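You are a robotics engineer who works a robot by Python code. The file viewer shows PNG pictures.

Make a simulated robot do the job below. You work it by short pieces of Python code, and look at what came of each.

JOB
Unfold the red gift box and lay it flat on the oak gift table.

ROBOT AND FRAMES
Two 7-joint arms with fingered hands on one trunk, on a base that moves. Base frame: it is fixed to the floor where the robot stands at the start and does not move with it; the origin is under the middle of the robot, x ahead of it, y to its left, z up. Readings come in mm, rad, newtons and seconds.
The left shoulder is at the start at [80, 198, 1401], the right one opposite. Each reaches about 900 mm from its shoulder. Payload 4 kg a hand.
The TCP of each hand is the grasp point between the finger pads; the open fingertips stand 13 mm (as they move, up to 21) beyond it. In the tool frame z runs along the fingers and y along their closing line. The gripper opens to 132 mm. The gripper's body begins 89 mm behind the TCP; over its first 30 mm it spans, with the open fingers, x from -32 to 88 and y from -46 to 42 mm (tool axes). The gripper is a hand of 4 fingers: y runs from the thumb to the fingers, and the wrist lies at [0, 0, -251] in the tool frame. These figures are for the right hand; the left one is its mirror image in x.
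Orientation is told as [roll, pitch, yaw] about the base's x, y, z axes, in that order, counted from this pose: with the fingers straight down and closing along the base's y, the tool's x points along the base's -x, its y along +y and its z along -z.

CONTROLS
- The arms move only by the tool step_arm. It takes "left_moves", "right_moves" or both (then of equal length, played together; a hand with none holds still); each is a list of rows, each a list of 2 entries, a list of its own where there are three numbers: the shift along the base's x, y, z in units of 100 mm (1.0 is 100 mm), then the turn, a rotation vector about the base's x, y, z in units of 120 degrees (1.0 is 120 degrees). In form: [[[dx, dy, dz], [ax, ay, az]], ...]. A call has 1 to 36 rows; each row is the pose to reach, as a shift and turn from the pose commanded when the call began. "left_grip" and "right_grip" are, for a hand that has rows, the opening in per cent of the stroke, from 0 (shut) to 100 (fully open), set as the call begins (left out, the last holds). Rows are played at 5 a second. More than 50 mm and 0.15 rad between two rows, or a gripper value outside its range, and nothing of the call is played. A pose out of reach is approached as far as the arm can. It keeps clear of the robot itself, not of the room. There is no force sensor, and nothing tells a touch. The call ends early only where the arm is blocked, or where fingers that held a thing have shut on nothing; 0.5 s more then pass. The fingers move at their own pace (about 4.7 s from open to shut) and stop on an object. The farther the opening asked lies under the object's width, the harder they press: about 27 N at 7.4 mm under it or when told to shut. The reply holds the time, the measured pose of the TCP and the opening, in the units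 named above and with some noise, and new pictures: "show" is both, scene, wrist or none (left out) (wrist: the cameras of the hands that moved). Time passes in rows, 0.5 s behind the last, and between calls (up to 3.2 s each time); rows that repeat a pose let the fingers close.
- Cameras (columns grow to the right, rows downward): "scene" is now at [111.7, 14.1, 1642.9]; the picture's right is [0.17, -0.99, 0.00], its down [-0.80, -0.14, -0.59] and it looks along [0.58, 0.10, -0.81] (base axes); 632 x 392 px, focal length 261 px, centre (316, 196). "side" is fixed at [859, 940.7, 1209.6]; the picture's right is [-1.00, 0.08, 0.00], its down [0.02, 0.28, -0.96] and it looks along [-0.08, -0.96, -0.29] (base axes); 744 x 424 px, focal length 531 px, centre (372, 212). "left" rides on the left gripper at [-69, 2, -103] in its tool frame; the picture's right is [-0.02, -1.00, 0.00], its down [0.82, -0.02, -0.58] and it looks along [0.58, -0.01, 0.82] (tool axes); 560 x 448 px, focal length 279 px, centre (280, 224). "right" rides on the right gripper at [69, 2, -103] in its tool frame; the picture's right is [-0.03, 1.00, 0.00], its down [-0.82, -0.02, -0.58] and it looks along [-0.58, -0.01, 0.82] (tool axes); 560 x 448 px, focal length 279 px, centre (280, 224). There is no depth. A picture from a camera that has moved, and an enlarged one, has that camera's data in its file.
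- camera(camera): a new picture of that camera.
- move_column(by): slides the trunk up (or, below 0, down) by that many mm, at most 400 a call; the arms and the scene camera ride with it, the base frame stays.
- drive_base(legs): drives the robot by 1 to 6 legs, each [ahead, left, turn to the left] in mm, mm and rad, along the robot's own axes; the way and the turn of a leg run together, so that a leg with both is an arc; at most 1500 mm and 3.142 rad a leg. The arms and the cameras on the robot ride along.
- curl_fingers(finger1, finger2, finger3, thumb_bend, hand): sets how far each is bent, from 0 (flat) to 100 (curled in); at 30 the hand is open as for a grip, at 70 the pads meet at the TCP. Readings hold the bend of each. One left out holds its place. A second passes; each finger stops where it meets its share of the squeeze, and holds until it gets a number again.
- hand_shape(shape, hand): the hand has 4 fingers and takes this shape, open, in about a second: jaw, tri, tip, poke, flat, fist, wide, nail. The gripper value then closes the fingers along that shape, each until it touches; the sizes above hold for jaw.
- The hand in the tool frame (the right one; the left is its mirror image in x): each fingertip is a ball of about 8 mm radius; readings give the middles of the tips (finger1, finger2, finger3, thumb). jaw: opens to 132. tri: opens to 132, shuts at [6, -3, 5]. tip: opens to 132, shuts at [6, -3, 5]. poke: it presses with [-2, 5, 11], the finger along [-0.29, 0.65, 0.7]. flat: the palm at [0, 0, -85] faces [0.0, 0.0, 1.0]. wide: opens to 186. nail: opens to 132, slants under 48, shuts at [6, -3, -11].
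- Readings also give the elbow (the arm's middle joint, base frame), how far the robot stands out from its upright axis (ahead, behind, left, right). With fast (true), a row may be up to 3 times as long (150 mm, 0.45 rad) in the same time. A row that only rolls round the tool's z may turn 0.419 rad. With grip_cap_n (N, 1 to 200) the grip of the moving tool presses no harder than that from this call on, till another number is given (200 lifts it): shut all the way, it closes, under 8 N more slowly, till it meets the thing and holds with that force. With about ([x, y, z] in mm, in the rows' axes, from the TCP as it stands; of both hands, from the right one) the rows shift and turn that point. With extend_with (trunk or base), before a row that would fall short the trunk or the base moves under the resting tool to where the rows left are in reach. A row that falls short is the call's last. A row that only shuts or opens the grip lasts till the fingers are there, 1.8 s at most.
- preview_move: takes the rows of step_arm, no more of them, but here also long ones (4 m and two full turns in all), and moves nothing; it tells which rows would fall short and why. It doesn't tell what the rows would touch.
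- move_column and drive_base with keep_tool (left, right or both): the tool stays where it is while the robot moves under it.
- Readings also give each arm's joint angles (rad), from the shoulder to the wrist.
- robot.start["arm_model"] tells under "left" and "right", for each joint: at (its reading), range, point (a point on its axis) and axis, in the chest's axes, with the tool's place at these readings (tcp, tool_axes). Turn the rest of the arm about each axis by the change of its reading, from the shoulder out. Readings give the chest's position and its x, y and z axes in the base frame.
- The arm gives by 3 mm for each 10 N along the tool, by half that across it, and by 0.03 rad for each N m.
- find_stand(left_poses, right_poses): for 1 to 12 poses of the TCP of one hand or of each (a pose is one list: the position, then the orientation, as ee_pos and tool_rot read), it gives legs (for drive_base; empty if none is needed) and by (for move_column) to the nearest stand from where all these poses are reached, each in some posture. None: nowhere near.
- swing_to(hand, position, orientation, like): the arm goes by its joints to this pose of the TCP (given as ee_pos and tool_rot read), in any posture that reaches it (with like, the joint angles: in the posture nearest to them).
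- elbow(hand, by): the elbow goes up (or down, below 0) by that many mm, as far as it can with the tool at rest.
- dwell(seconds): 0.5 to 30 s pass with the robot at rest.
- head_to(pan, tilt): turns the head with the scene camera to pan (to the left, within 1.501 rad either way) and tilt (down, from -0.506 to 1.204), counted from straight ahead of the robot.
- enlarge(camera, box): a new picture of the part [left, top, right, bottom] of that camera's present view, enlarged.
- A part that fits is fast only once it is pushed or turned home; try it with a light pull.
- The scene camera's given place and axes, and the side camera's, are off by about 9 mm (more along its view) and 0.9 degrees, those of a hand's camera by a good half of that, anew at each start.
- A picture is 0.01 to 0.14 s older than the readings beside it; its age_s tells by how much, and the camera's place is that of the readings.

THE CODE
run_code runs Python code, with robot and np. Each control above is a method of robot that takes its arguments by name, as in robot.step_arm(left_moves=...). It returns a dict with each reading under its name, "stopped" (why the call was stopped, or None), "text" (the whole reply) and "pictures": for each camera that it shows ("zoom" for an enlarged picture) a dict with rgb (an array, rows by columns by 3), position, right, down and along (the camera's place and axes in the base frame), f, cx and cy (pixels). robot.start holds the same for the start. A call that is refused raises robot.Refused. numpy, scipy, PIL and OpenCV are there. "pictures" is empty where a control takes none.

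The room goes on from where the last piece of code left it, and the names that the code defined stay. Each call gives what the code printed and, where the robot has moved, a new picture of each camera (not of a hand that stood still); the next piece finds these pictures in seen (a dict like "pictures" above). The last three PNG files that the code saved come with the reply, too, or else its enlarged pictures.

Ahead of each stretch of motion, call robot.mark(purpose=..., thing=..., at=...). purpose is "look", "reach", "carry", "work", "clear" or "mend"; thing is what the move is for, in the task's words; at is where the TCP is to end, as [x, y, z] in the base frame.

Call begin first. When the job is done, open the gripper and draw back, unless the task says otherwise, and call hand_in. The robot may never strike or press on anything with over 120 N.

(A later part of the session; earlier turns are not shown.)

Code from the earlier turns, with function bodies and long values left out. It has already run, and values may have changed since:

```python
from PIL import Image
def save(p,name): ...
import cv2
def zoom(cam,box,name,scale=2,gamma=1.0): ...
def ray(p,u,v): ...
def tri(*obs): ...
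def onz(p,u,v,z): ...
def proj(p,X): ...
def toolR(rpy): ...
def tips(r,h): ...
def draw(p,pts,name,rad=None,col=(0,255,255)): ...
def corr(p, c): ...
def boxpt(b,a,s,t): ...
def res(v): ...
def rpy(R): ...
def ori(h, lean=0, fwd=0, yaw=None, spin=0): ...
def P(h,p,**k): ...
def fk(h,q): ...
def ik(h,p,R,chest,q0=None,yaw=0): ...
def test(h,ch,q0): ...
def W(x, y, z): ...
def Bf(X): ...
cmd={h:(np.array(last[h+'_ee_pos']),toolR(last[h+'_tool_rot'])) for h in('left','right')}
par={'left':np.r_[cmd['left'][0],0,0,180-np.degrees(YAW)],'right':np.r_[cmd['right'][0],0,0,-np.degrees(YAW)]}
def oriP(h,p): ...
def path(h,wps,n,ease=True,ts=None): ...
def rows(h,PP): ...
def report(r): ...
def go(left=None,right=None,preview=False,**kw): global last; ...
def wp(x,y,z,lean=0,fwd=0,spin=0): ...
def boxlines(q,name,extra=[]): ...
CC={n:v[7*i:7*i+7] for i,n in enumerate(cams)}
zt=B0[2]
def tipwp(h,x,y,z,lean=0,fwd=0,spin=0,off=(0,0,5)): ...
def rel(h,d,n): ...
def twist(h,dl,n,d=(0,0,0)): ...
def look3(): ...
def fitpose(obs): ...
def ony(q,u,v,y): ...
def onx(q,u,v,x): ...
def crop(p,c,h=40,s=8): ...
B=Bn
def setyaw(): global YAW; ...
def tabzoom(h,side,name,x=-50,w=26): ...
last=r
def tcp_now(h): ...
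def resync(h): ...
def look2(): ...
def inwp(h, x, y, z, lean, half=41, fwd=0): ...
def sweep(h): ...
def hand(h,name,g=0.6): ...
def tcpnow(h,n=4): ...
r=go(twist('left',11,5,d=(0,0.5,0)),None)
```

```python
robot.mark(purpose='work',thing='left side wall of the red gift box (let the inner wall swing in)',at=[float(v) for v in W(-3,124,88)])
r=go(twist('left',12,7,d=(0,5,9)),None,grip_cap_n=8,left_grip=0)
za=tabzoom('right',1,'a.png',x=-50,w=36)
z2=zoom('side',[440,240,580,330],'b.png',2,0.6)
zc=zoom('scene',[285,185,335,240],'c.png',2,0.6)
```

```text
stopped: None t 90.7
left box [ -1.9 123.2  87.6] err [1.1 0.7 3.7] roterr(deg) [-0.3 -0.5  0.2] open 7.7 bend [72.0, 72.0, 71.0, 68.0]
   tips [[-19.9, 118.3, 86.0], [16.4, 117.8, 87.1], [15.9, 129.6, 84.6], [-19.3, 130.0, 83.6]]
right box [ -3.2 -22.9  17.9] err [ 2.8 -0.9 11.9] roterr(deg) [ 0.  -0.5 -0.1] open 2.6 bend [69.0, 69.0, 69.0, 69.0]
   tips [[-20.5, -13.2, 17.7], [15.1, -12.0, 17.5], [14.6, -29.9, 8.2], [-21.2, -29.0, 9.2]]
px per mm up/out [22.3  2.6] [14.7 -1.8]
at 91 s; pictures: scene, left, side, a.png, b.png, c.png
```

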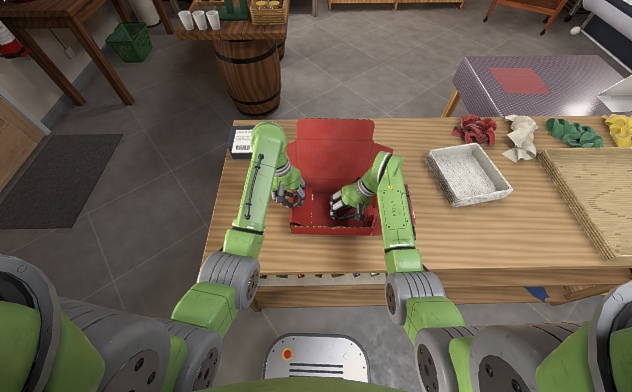

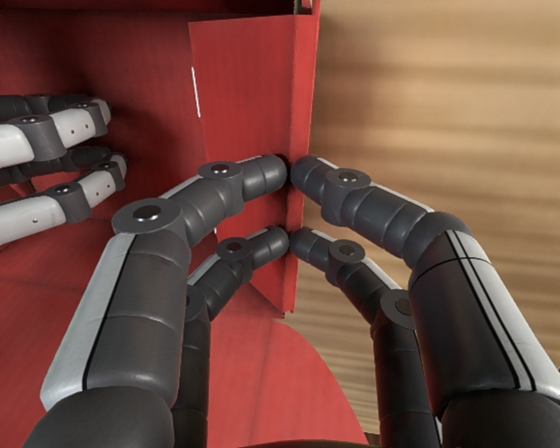

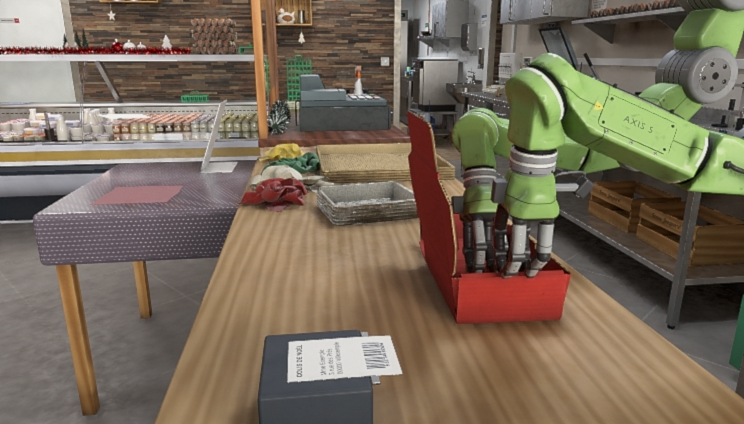

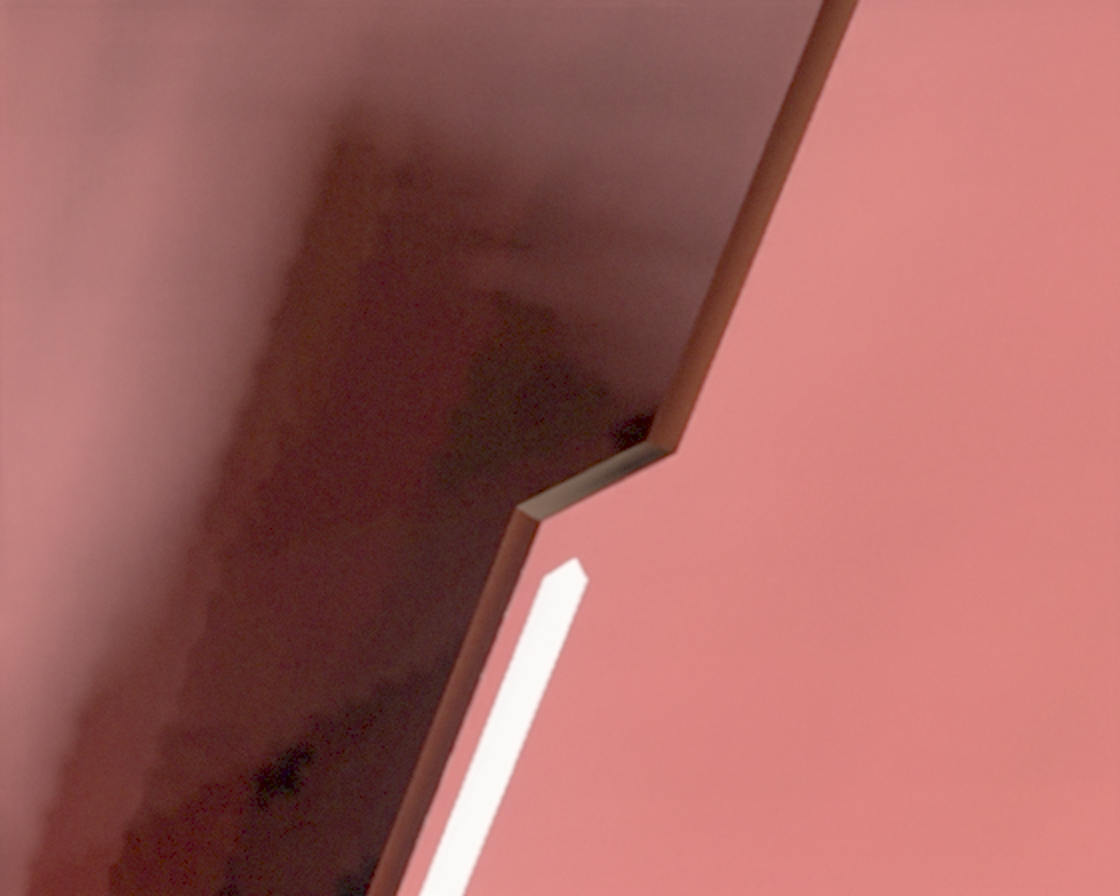

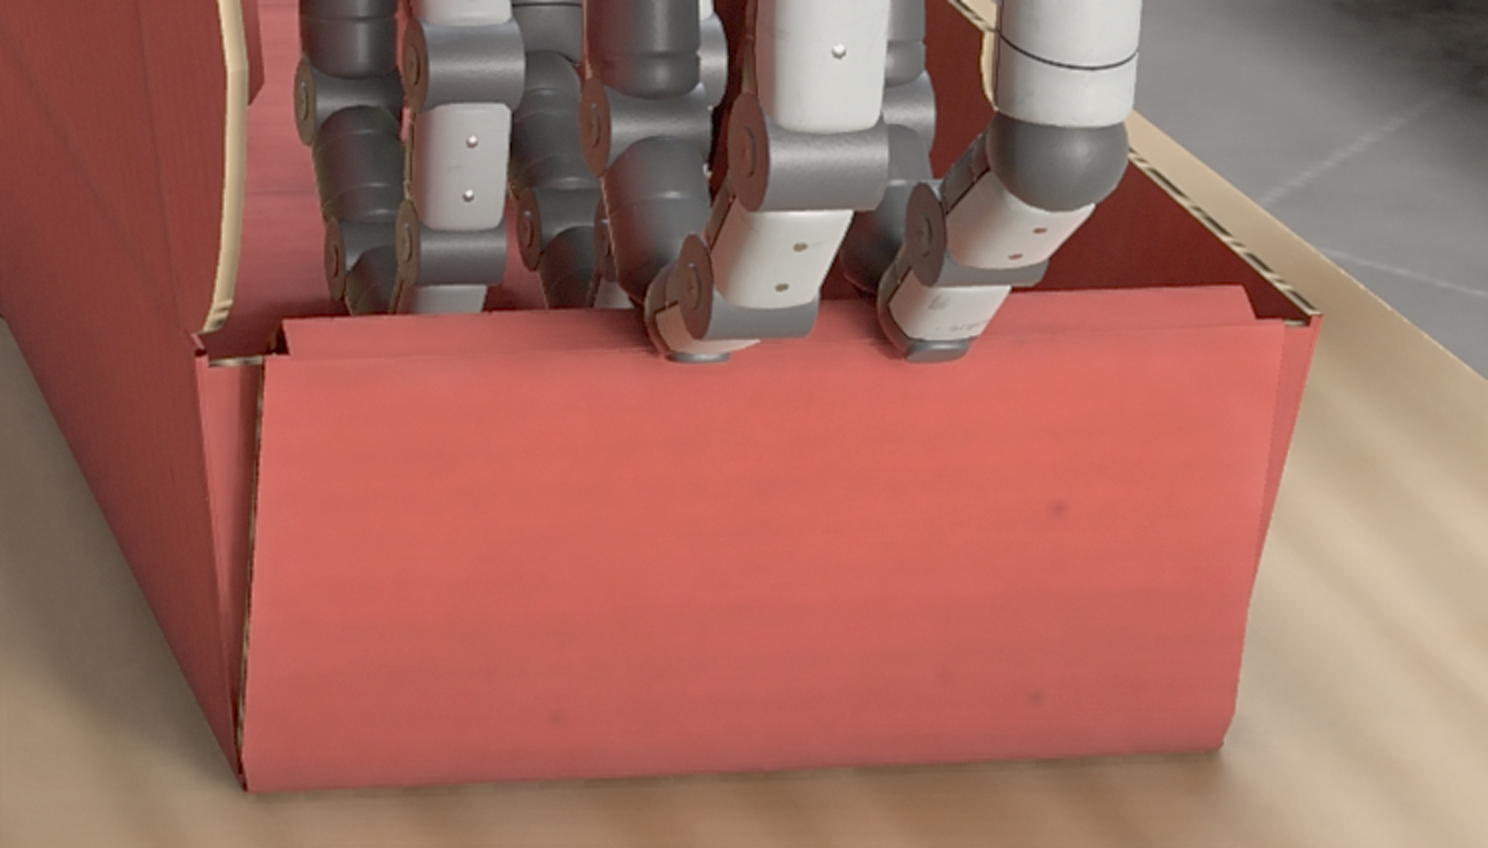

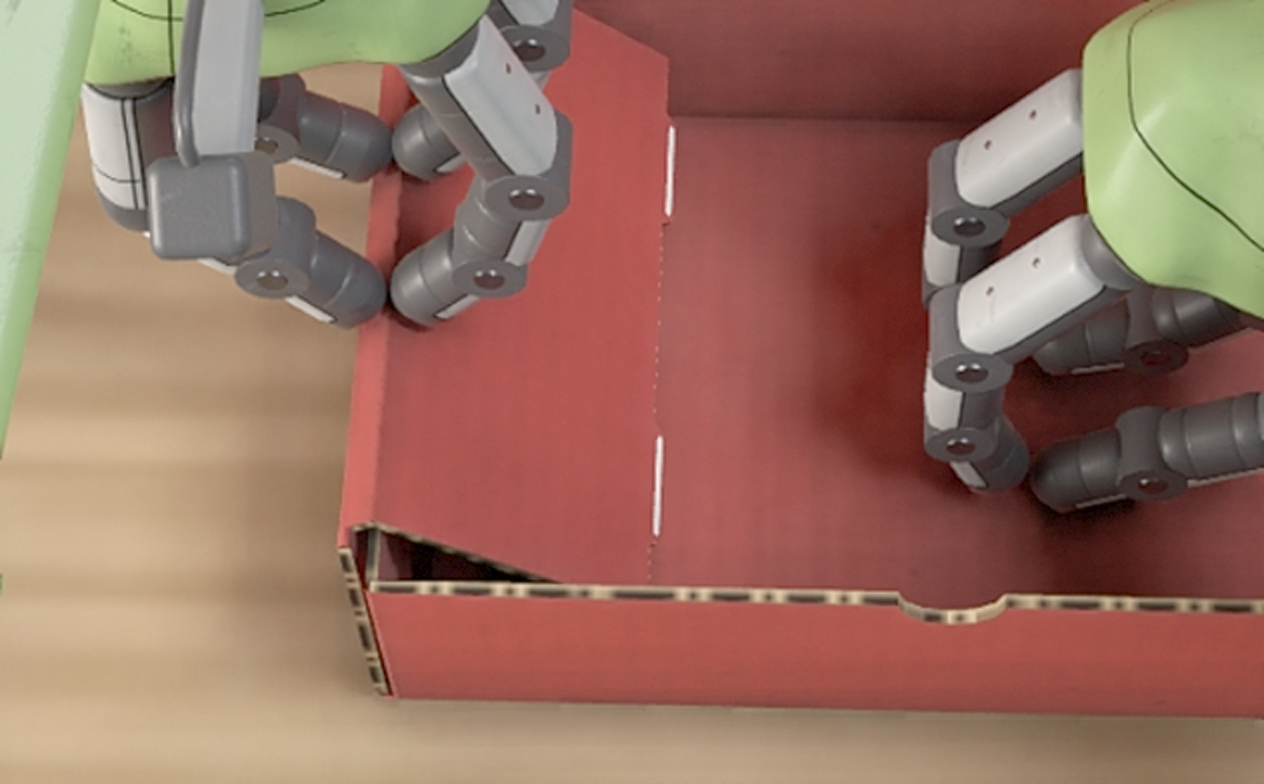

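```python
for h in('left','right'):
    print(h,np.round(last[h+'_joints'],2) if h+'_joints' in last else [k for k in last])
    m=robot.start['arm_model'][h]; print([j['range'] for j in m['joints']] if 'joints' in m else m)
print({k:last[k] for k in last if 'chest' in k or 'elbow' in k})
z1=zoom('scene',[240,100,440,250],'a.png',2,0.7); z2=zoom('side',[360,90,660,330],'b.png',2,0.7)
```

```text
left ['stopped', 'text', 'time_s', 'left_ee_pos', 'left_tool_rot', 'left_opening', 'left_shape', 'left_bend', 'left_fingertips', 'left_joint angles', 'left_elbow', 'right_ee_pos', 'right_tool_rot', 'right_opening', 'right_shape', 'right_bend', 'right_fingertips', 'right_joint angles', 'right_elbow', "left joints allow a turn about the tool's z of", 'trunk travel left (down, up)', 'robot x, y, heading', 'stands out', 'chest position', 'chest axes', 'head pan, tilt', 'pictures']
{'at': [0.28152, -0.71175, 1.53432, 1.15558, 1.06849, -2.60665, 2.35794], 'range': [[-1.8675, 1.8675], [-1.15192, 2.16421], [-0.45379, 1.65806], [0.03491, 2.56563], [-2.86234, 2.86234], [-2.86234, 2.86234], [-3.00197, 3.00197]], 'point': [[78.3, 197.1, 100.3], [78.4, 197.1, 0.3], [-26.8, 166.7, -127.0], [115.1, 207.7, -214.7], [214.9, 236.6, -208.9], [397.8, 289.5, -126.5], [398.0, 289.6, -196.5]], 'axis': [[-0.0011, -0.0003, 1.0], [0.2778, -0.9606, 0.0], [0.2778, -0.9606, 0.0], [0.2778, -0.9606, 0.0], [-0.8815, -0.2549, -0.3974], [-0.6148, -0.6118, 0.4977], [-0.0023, -0.0017, 1.0]], 'slides': [False, False, False, False, False, False, False], 'tcp': [398.4, 289.9, -377.8], 'tool_axes': [[-1.0, 0.0006, -0.0023], [0.0006, 1.0, 0.0017], [0.0023, 0.0017, -1.0]]}
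right ['stopped', 'text', 'time_s', 'left_ee_pos', 'left_tool_rot', 'left_opening', 'left_shape', 'left_bend', 'left_fingertips', 'left_joint angles', 'left_elbow', 'right_ee_pos', 'right_tool_rot', 'right_opening', 'right_shape', 'right_bend', 'right_fingertips', 'right_joint angles', 'right_elbow', "left joints allow a turn about the tool's z of", 'trunk travel left (down, up)', 'robot x, y, heading', 'stands out', 'chest position', 'chest axes', 'head pan, tilt', 'pictures']
{'at': [-0.30264, -0.71244, 1.36258, 1.4104, 1.84708, 2.8599, 0.57893], 'range': [[-1.8675, 1.8675], [-1.15192, 2.16421], [-0.45379, 1.65806], [0.03491, 2.56563], [-2.86234, 2.86234], [-2.86234, 2.86234], [-3.00197, 3.00197]], 'point': [[78.3, -198.0, 100.2], [78.4, -198.0, 0.2], [-26.3, -230.6, -127.0], [98.3, -191.8, -238.8], [196.7, -161.0, -224.5], [371.4, -106.5, -126.7], [371.4, -106.5, -196.7]], 'axis': [[0.0011, 0.0003, -1.0], [0.298, -0.9546, 0.0001], [0.298, -0.9546, 0.0001], [0.298, -0.9546, 0.0001], [0.8419, 0.2628, 0.4714], [0.7255, 0.4739, -0.499], [0.0013, 0.0005, -1.0]], 'slides': [False, False, False, False, False, False, False], 'tcp': [371.7, -106.4, -378.1], 'tool_axes': [[-1.0, 0.0001, -0.0013], [0.0001, 1.0, 0.0005], [0.0013, 0.0005, -1.0]]}
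{'left_elbow': [296.0, 315.4, 1067.9], 'right_elbow': [281.1, -41.5, 1040.9], 'chest position': [59.9, 145.4, 1331.9], 'chest axes': [[1.0, -0.0013, 0.0005], [0.0013, 1.0, -0.0005], [-0.0005, 0.0005, 1.0]]}
at 91 s; pictures: a.png, b.png
```

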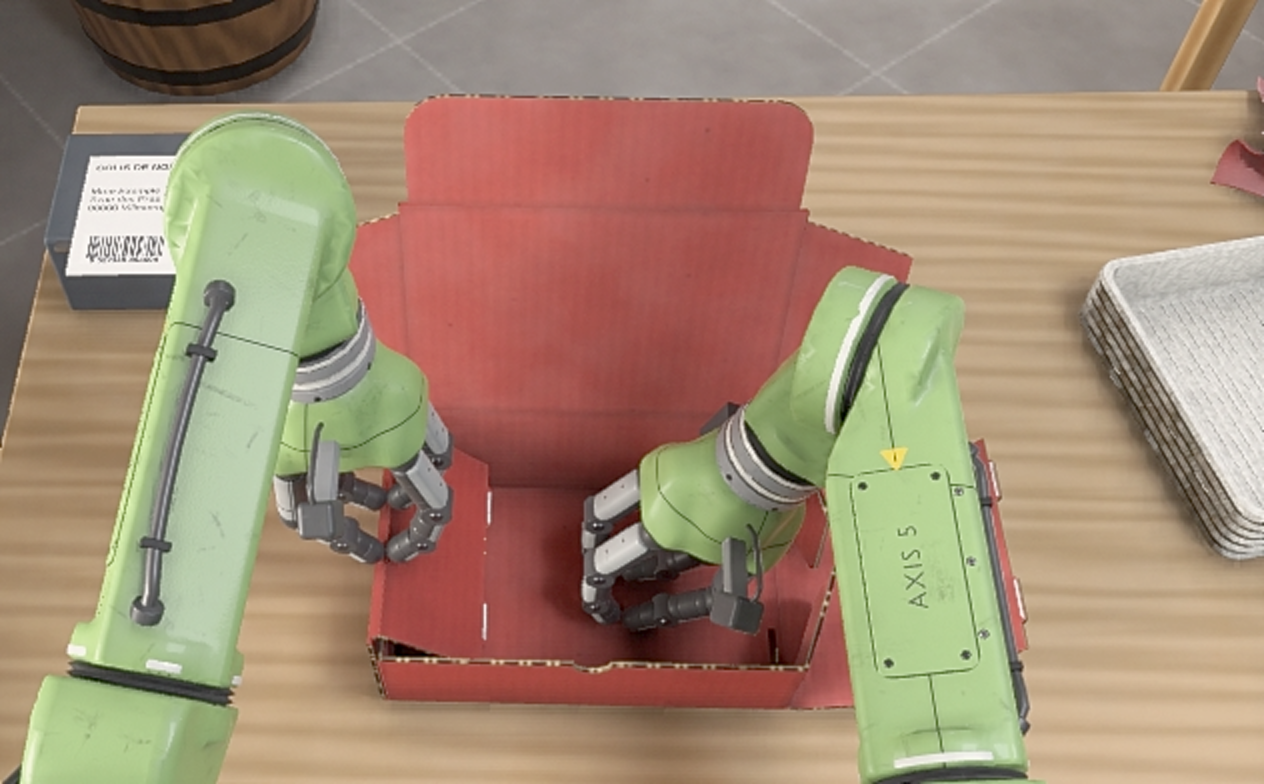

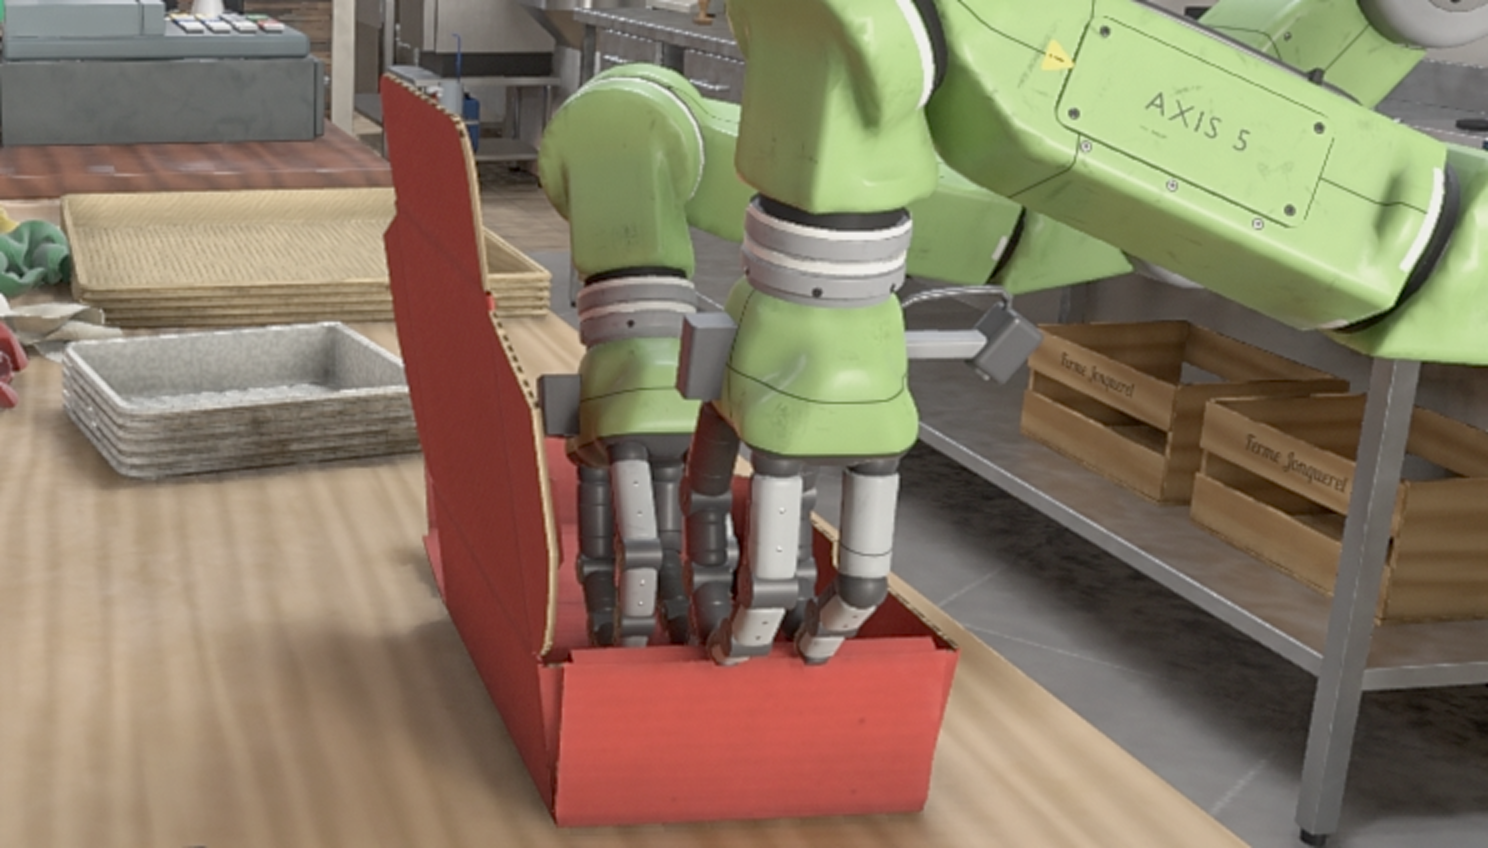

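```python
np.set_printoptions(precision=2,suppress=True,linewidth=170)
ch=np.array(last['chest position'])
for h in('left','right'): print(h,last[h+'_joint angles'])
def chain(h,wl,q=None):
    q=np.array(last[h+'_joint angles']) if q is None else q
    for w in wl:
        q,e=ik(h,w[:3],oriP(h,w),ch,q); print(h,Bf(w[:3]).round(0),w[3:],q,round(e,1))
    return q
chain('right',[wp(-5,-85,122,20),wp(-3,-260,110,35),wp(-3,-240,55,45),wp(-3,-220,100,45),wp(-3,-168,122,45),wp(-3,-240,55,45,-15),wp(-3,-168,122,45,-15),wp(-3,-240,55,45,15)])
chain('right',[wp(-5,-85,122,20),wp(20,-140,62,0,0,18),wp(45,-175,62,8,0,60),wp(105,-185,62,18,0,111)])
chain('left',[wp(-3,109,45,-30),wp(-3,130,130,0),wp(-3,168,122,45),wp(-3,240,50,45),wp(0,180,70,20,0,-90)])
chain('left',[wp(-85,0,65,0,0,-90),wp(-130,0,65,0,45,-90),wp(-140,0,70,0,80,-90)])
chain('right',[wp(-85,0,65,0,0,90),wp(-130,0,65,0,45,90),wp(-140,0,70,0,80,90)]);
```

```text
left [-0.166, 0.082, 0.681, 1.213, 1.147, -2.517, -0.342]
right [-0.073, 0.136, 0.4, 1.237, 2.85, 2.126, 0.984]
right [ -5. -85. 122.] [20.  0.  0.] [0.02 0.   0.89 1.1  2.45 2.61 0.63] 0.0
right [  -3. -260.  110.] [35.  0.  0.] [0.49 0.25 0.79 0.72 2.59 2.69 0.12] 0.0
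right [  -3. -240.   55.] [45.  0.  0.] [0.52 0.43 0.34 0.82 2.84 2.54 0.18] 0.0
right [  -3. -220.  100.] [45.  0.  0.] [0.48 0.32 0.52 0.89 2.73 2.74 0.14] 0.0
right [  -3. -168.  122.] [45.  0.  0.] [0.39 0.22 0.57 1.04 2.75 2.77 0.28] 0.0
right [  -3. -240.   55.] [ 45. -15.   0.] [0.45 0.86 0.06 0.44 2.68 2.56 0.03] 0.0
right [  -3. -168.  122.] [ 45. -15.   0.] [0.33 0.43 0.78 0.36 2.55 2.84 0.02] 0.0
right [  -3. -240.   55.] [45. 15.  0.] [ 0.55  0.52 -0.21  1.51  2.84  2.58  0.28] 29.9
right [ -5. -85. 122.] [20.  0.  0.] [0.02 0.   0.89 1.1  2.45 2.61 0.63] 0.0
right [  20. -140.   62.] [ 0.  0. 18.] [-0.05  0.1   0.79  0.96  2.27  2.34  0.43] 0.0
right [  45. -175.   62.] [ 8.  0. 60.] [ 0.1   0.2   0.78  0.8   2.48  2.25 -0.36] 0.0
right [ 105. -185.   62.] [ 18.   0. 111.] [ 0.18  0.6   0.49  0.52  2.77  2.04 -1.22] 0.0
left [ -3. 109.  45.] [-30.   0.   0.] [-0.51  0.38  0.4   0.91  0.5  -2.5  -0.19] 0.0
left [ -3. 130. 130.] [0. 0. 0.] [-0.23  0.04  0.98  0.99  1.14 -2.69 -0.2 ] 0.0
left [ -3. 168. 122.] [45.  0.  0.] [ 0.25  0.02  0.85  0.94  1.77 -2.46 -0.61] 0.0
left [ -3. 240.  50.] [45.  0.  0.] [ 0.39  0.19  0.59  0.82  1.65 -2.38 -0.93] 0.0
left [ -0. 180.  70.] [ 20.   0. -90.] [ 0.07  0.16  0.47  1.31  1.38 -2.52 -2.07] 0.0
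left [-85.  -0.  65.] [  0.   0. -90.] [-0.57  0.12  0.45  1.42  1.12 -2.66 -1.45] 0.0
left [-130.   -0.   65.] [  0.  45. -90.] [-1.02 -0.33  0.28  1.93 -0.12 -1.74 -1.65] 0.0
left [-140.    0.   70.] [  0.  80. -90.] [-1.31 -0.32  0.08  1.71 -0.96 -1.55 -1.06] 0.0
right [-85.  -0.  65.] [ 0.  0. 90.] [-0.41 -0.3   1.13  1.04  2.25  2.38 -0.48] 0.0
right [-130.   -0.   65.] [ 0. 45. 90.] [-0.84 -0.81  0.78  1.78  2.14  1.44  0.48] 0.0
right [-140.    0.   70.] [ 0. 80. 90.] [-1.19 -0.73  0.47  1.62  1.28  1.37  1.34] 0.0
at 91 s; pictures: none, as the robot has not moved
```

```python
np.set_printoptions(precision=1,suppress=True,linewidth=170)
b=fitpose([('side',z2,(80,124.5,0),(556,826)),('side',z2,(-80,124.5,0),(924,809)),('scene',z1,(-80,124.5,0),(382,698)),('scene',z1,(-80,-121.5,1),(791,709))])
q=corr(z1,CC['scene'])
print(onx(q,985,441,76.5),onx(q,1027,649,-76.5),onx(q,809,667,-85),onx(q,380,661,-85))
print('left inner edge',onx(q,489,463,76.5))
q2=corr(z2,CC['side']); print(ony(q2,541,660,121),ony(q2,958,650,121),ony(q2,489,297,119))
```

```text
pose [591.4 108.8] 0.07098001781737769 res [-0.6 -0.3  0.1  0.3  1.4  0.9 -1.6 -0.1]
[  76.5 -246.6   67.6] [ -76.5 -240.4   80.7] [ -85.  -120.5   69.7] [-85.  121.6  65.8]
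left inner edge [76.5 65.5 33.5]
[ 90.  121.   73.6] [-87.1 121.   71.4] [116.5 119.  225.2]
at 91 s; pictures: none, as the robot has not moved
```

```python
B[[0,1,3]]=b; setyaw()
def wallpt(a0,a2,s):
    a=np.radians([a0,(a0+a2)/2,a2]); L=np.array([72,6.7,s])
    return 122+L@np.cos(a),1.15+L@np.sin(a)
def wallwp(h,a0,a2,s,x=-2,fwd=0,lean=None):
    y,z=wallpt(a0,a2,s); sg=1 if h=='left' else -1
    return tipwp(h,x,sg*y,z,90-a2 if lean is None else lean,fwd,0,off=(0,0,4.5))
w=wallwp('right',6,51,88,fwd=-3); print(Bf(w[:3]),w[3:])
pr=path('right',[wp(-6,-27,62,25),wp(-5,-85,118,24),wp(-3,-195,135,31,-1),wp(-2,-262,108,38,-3),w],16,ts=[.2,.4,.63,.86,1])
for p_ in pr: print(Bf(p_[:3]),p_[3:])
go(None,pr,preview=True)
```

```text
[  -1.8 -257.7   83.8] [39. -3.  0.]
[ -7.1 -22.4  16.8] [25.   0.   0.1]
[ -6.8 -23.1  30. ] [25.   0.   0.1]
[ -6.4 -24.7  45.5] [25.  0.  0.]
[ -6.  -27.2  63. ] [25.  0.  0.]
[ -5.6 -39.5  84.8] [24.7  0.   0. ]
[ -5.3 -64.4 107.3] [24.2  0.   0. ]
[ -4.8 -93.5 120.5] [24.1 -0.   0. ]
[  -4.1 -131.9  128.6] [26.1 -0.3  0. ]
[  -3.4 -172.8  133.9] [29.2 -0.7  0. ]
[  -2.9 -204.3  134.5] [31.8 -1.2  0. ]
[  -2.5 -232.9  127.9] [34.5 -2.   0. ]
[  -2.2 -254.1  117.8] [36.7 -2.7  0. ]
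[  -2.  -262.   108.1] [38. -3.  0.]
[  -1.9 -261.8   99.5] [38.6 -3.   0. ]
[  -1.8 -260.4   91.1] [38.9 -3.   0. ]
[  -1.8 -257.7   83.8] [39. -3.  0.]
every row is in reach
right fingertips at the last pose, as now bent (base frame): [[571.0, -140.0, 907.0], [607.0, -139.0, 906.0], [607.0, -153.0, 893.0], [571.0, -154.0, 896.0]]
at 91 s; pictures: scene, side
```

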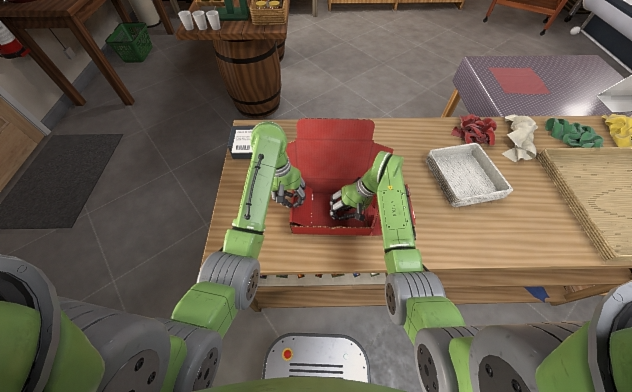

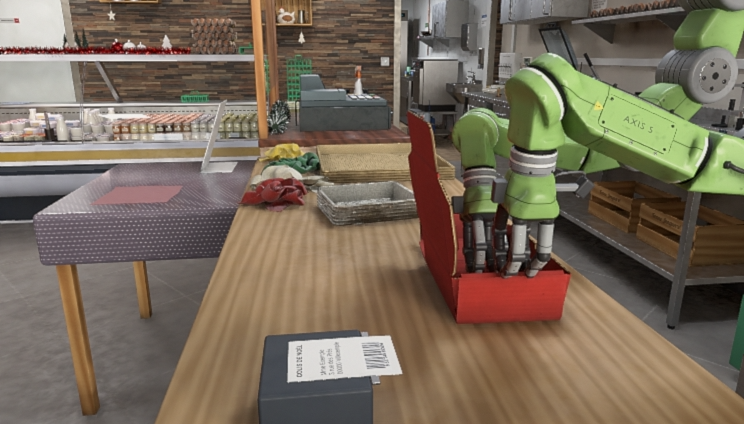

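```python
robot.mark(purpose='reach',thing='right inner side panel of the red gift box',at=[float(v) for v in wallwp('right',6,51,55,fwd=-3)[:3]])
r=go(None,pr,right_grip=18)
z1=zoom('scene',[280,140,460,260],'a.png',2,0.7); z2=zoom('side',[360,90,660,330],'b.png',2,0.7); z3=hand('right','c.png')
def wallsegs(sg,a0,a2,a1=None):
    a1=(a0+a2)/2 if a1 is None else a1
    P=[np.array([122,1.15])]
    for L,a in zip((72,6.7,69),(a0,a1,a2)): P.append(P[-1]+L*np.array([np.cos(np.radians(a)),np.sin(np.radians(a))]))
    S=[]
    for i,wx in enumerate((80,76,76)):
        for x in(-wx,wx): S.append(((x,sg*P[i][0],P[i][1]),(x,sg*P[i+1][0],P[i+1][1])))
        S.append(((-wx,sg*P[i+1][0],P[i+1][1]),(wx,sg*P[i+1][0],P[i+1][1])))
    return S
def segs(p,cam,name,S):
    q=corr(p,CC[cam]); im=q['rgb'].copy()
    for a,b in S:
        n=max(2,int(np.linalg.norm(np.array(a)-np.array(b))/5))
        for t in np.linspace(0,1,n+1):
            X=W(*(np.array(a)*(1-t)+np.array(b)*t))
            if (X-q['position'])@q['along']>10:
                u=proj(q,X); cv2.circle(im,(int(round(u[0])),int(round(u[1]))),1,(0,255,255),-1)
    Image.fromarray(im).save(name)
segs(z3,'right','c.png',wallsegs(-1,6,51)); segs(z1,'scene','a.png',wallsegs(-1,6,51))
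```

```text
stopped: None t 95.2
left box [ -2.5 123.7  85.7] err [2.4 1.3 1.8] roterr(deg) [-0.2 -0.5  0.2] open 0.0 bend [71.0, 70.0, 71.0, 70.0]
   tips [[-19.6, 115.8, 82.7], [15.0, 115.6, 81.9], [16.2, 130.3, 80.6], [-21.7, 128.3, 80.0]]
right box [  -2.2 -259.7   81. ] err [-0.5 -2.  -2.7] roterr(deg) [-0.2  0.4 -0.1] open 24.8 bend [63.0, 63.0, 63.0, 62.0]
   tips [[-20.6, -241.6, 90.2], [15.6, -240.8, 88.5], [14.7, -271.0, 63.7], [-21.1, -272.8, 65.7]]
at 95 s; pictures: scene, right, side, b.png, c.png, a.png
```

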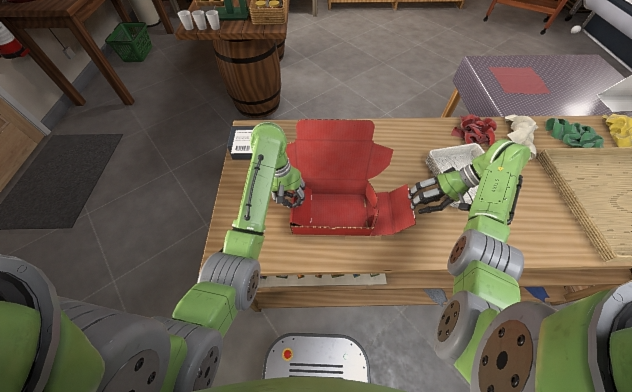

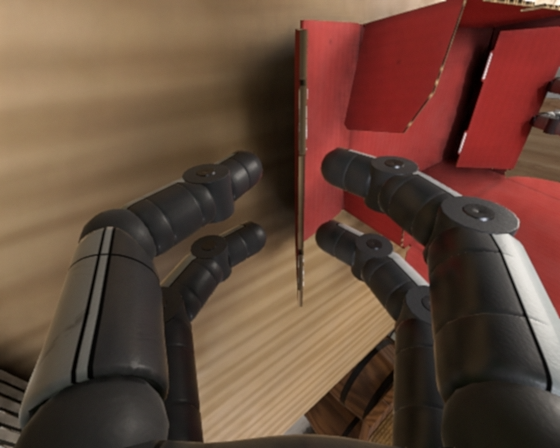

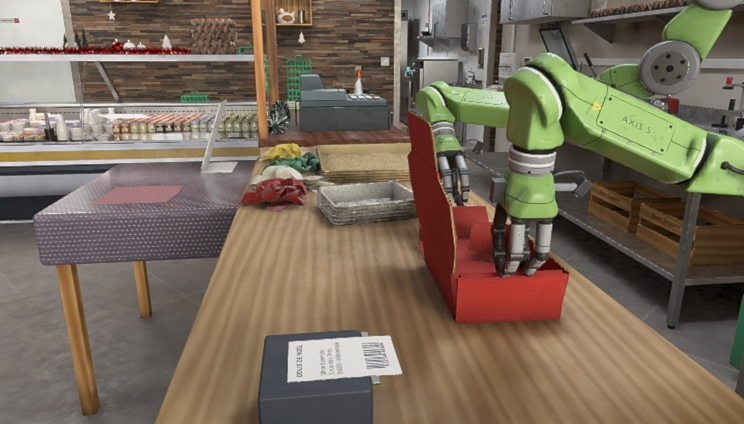

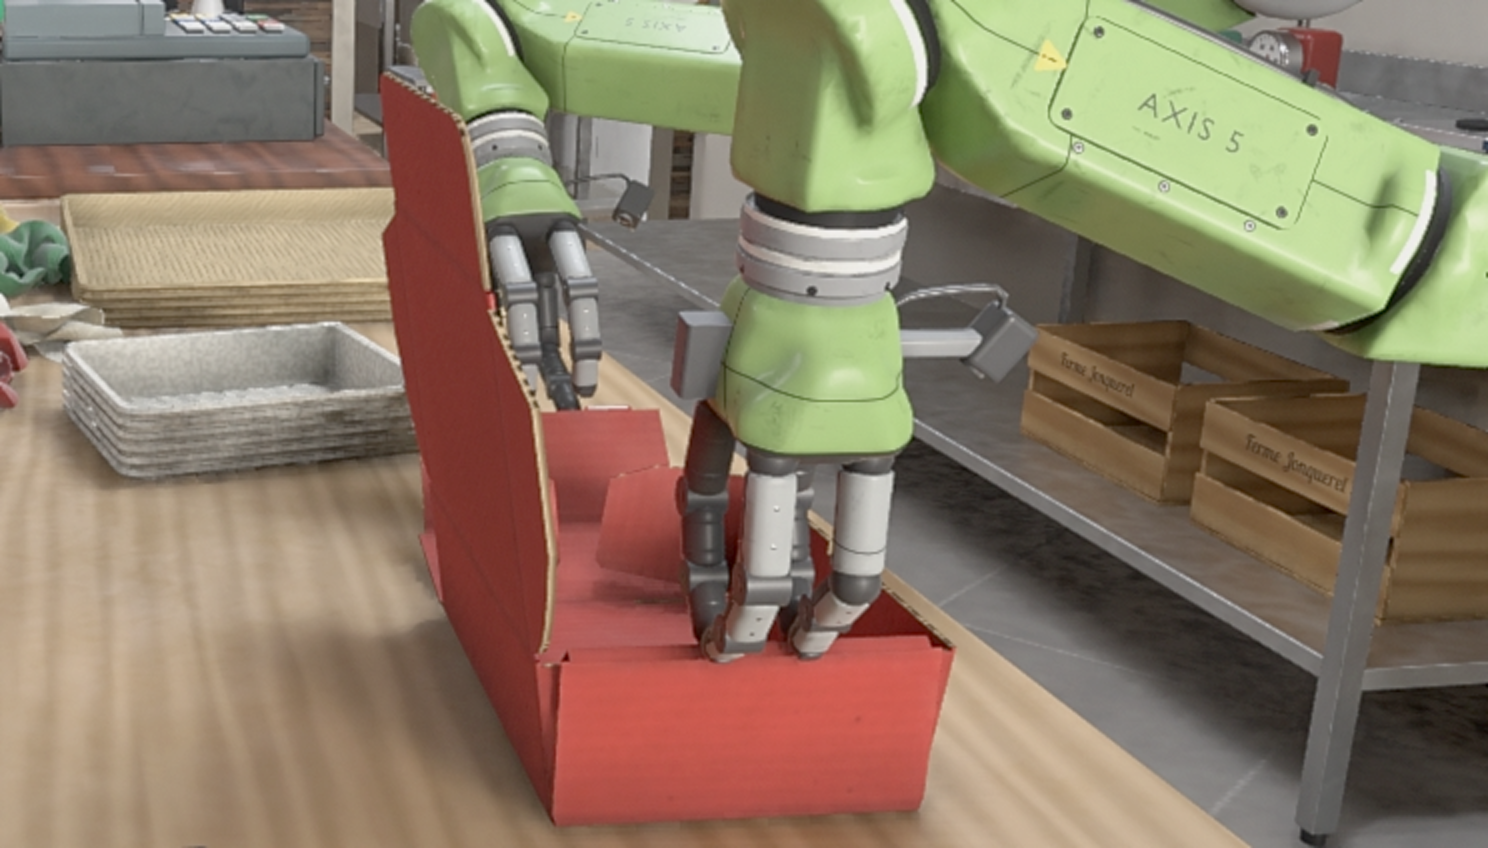

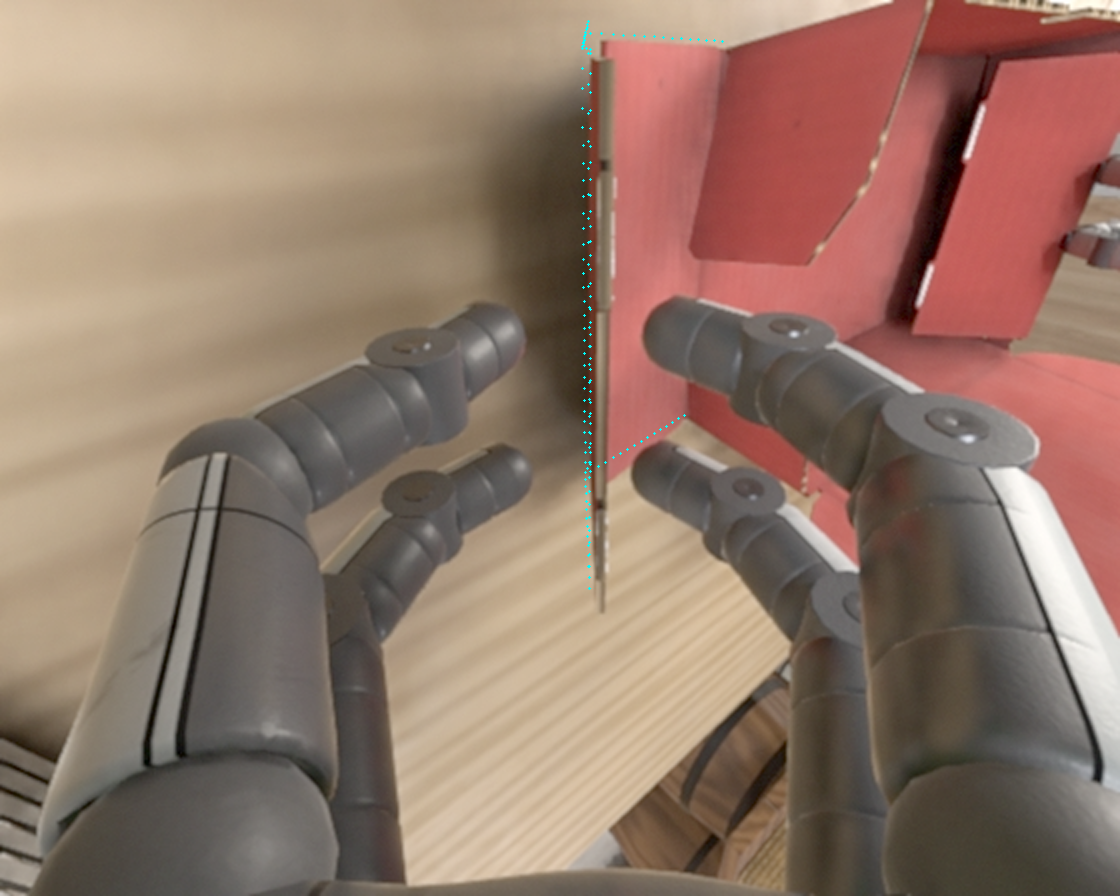

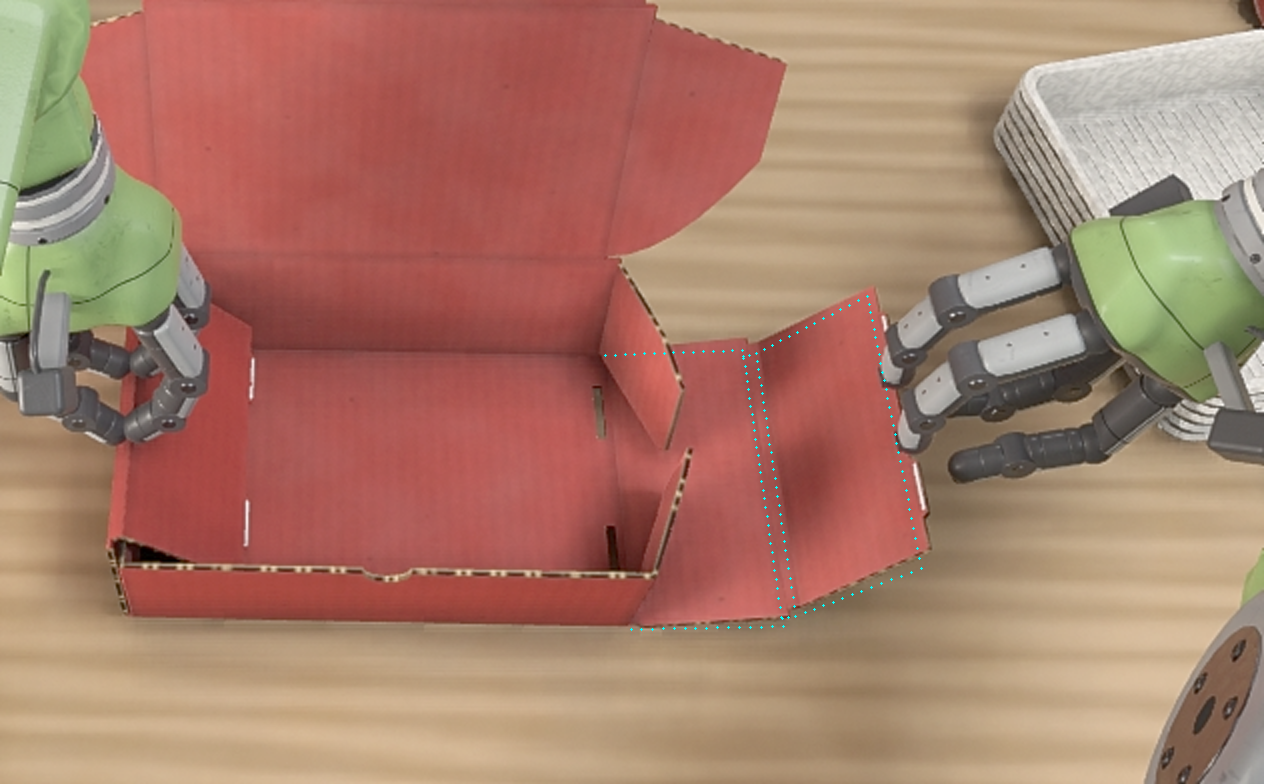

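```python
print(tcpnow('right',8),Bf(par['right'][:3]))
zs=zoom('scene',[370,215,420,246],'a.png',2,0.7)
q=corr(z1,CC['scene']); q3=corr(z3,CC['right']); q2=corr(z2,CC['side'])
for nm,o in [('near tip',[(q,930,546),(q3,613,60),(q2,660,410)]),('far tip',[(q,874,286),(q3,604,613)]),('outer near',[(q,783,619),(q3,606,42)]),('hinge near',[(q,636,624),(q3,724,50)]),('ear top tip',[(q,690,450),(q3,812,263),(q2,611,477)])]:
    X,e=tri(*o); print(nm,Bf(X),e)
print(Bf(onz(q,636,624,zt+2.3)),Bf(onz(q,603,355,zt+2.3)),Bf(onz(q,129,614,zt+0)))
zs2=zoom('right',[280,5,340,53],'b.png',2,0.6)
```

```text
[  -1.2 -260.5   84.8] [  -1.8 -257.7   83.8]
near tip [ -69.6 -244.8   74.6] [0.4, 0.4, 0.5]
far tip [  76.9 -244.6   74.6] [1.4, 1.4]
outer near [ -78.  -192.4   14. ] [0.8, 0.8]
hinge near [ -77.6 -124.1    3.8] [0.8, 0.8]
ear top tip [ -14.4 -144.7   65.4] [1.8, 1.4, 0.9]
[ -77.8 -124.6    2.3] [  79.1 -120.5    2.3] [-78.  122.3   0. ]
at 95 s; pictures: a.png, b.png
```

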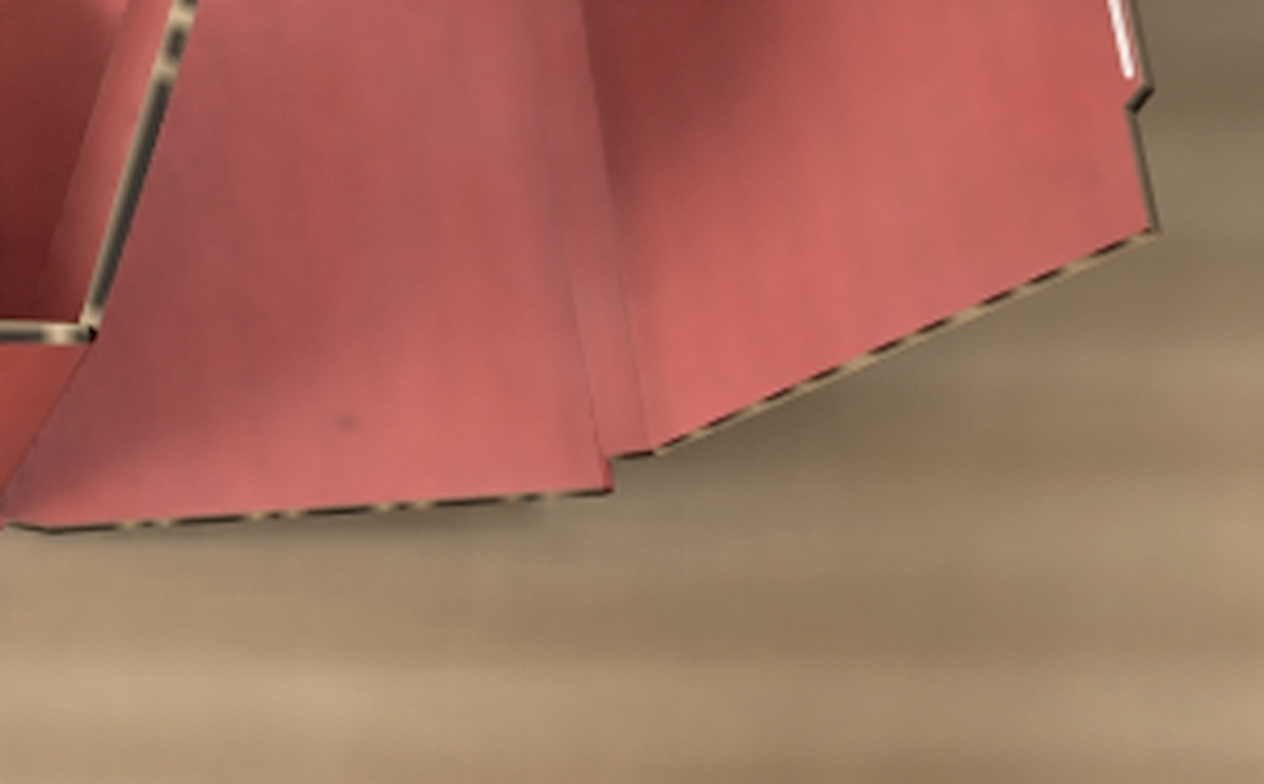

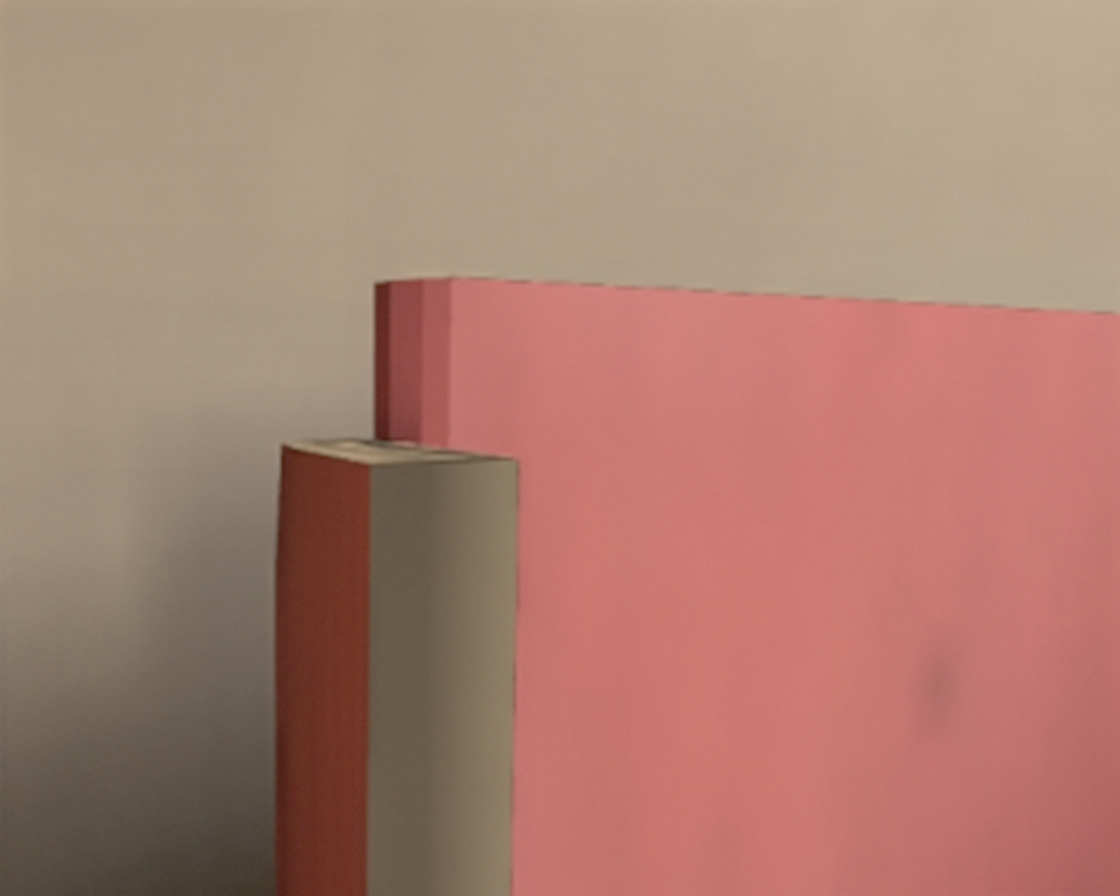

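```python
par['right'][:3]+=np.array([0.3,-2.4,-1.3]); cmd['right']=(par['right'][:3].copy(),cmd['right'][1])
w=wallwp('right',10,51.5,52,x=0,fwd=-3)
r=go(None,path('right',[wallwp('right',10,51.5,68,x=-1,fwd=-3),w],4,ts=[.5,1]),right_grip=8)
r=go(None,np.array([w]),right_grip=0,grip_cap_n=10)
z3=hand('right','c.png')
def ease(n): 
    u=np.arange(1,n+1)/n; return 0.55*u+0.45*(0.5-0.5*np.cos(np.pi*u))
up=np.array([wallwp('right',10+74*u,51.5-10.5*u,52,x=0,fwd=-3) for u in ease(10)])
go(None,up,preview=True)
z1=zoom('scene',[280,140,460,260],'a.png',2,0.7); segs(z1,'scene','a.png',wallsegs(-1,10,51.5))
```

```text
stopped: None t 96.5
left box [ -2.5 123.7  85.7] err [2.4 1.3 1.8] roterr(deg) [-0.2 -0.5  0.2] open 0.0 bend [71.0, 70.0, 71.0, 70.0]
   tips [[-19.6, 115.8, 82.7], [15.0, 115.6, 81.9], [16.2, 130.3, 80.6], [-21.7, 128.3, 80.0]]
right box [   1.7 -231.4   61.3] err [1.5 2.4 0. ] roterr(deg) [-0.1  0.3  0.1] open 10.4 bend [68.0, 67.0, 67.0, 66.0]
   tips [[-16.1, -219.1, 66.0], [19.0, -218.8, 64.5], [19.2, -238.0, 48.8], [-17.1, -239.3, 50.0]]
stopped: None t 97.4
left box [ -2.5 123.8  85.7] err [2.4 1.4 1.8] roterr(deg) [-0.2 -0.5  0.2] open 0.0 bend [71.0, 70.0, 71.0, 70.0]
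   tips [[-19.6, 115.9, 82.7], [15.0, 115.7, 81.9], [16.2, 130.4, 80.6], [-21.7, 128.4, 80.0]]
right box [   1.6 -231.3   61.2] err [ 1.4  2.5 -0.1] roterr(deg) [-0.3  0.3  0. ] open 0.2 bend [70.0, 70.0, 71.0, 71.0]
   tips [[-16.7, -222.4, 62.8], [18.5, -221.6, 61.8], [19.4, -232.9, 52.2], [-16.9, -234.8, 54.7]]
every row is in reach
right fingertips at the last pose, as now bent (base frame): [[573.0, -56.0, 941.0], [609.0, -55.0, 940.0], [609.0, -65.0, 930.0], [573.0, -66.0, 930.0]]
at 97 s; pictures: scene, right, side, c.png, a.png
```

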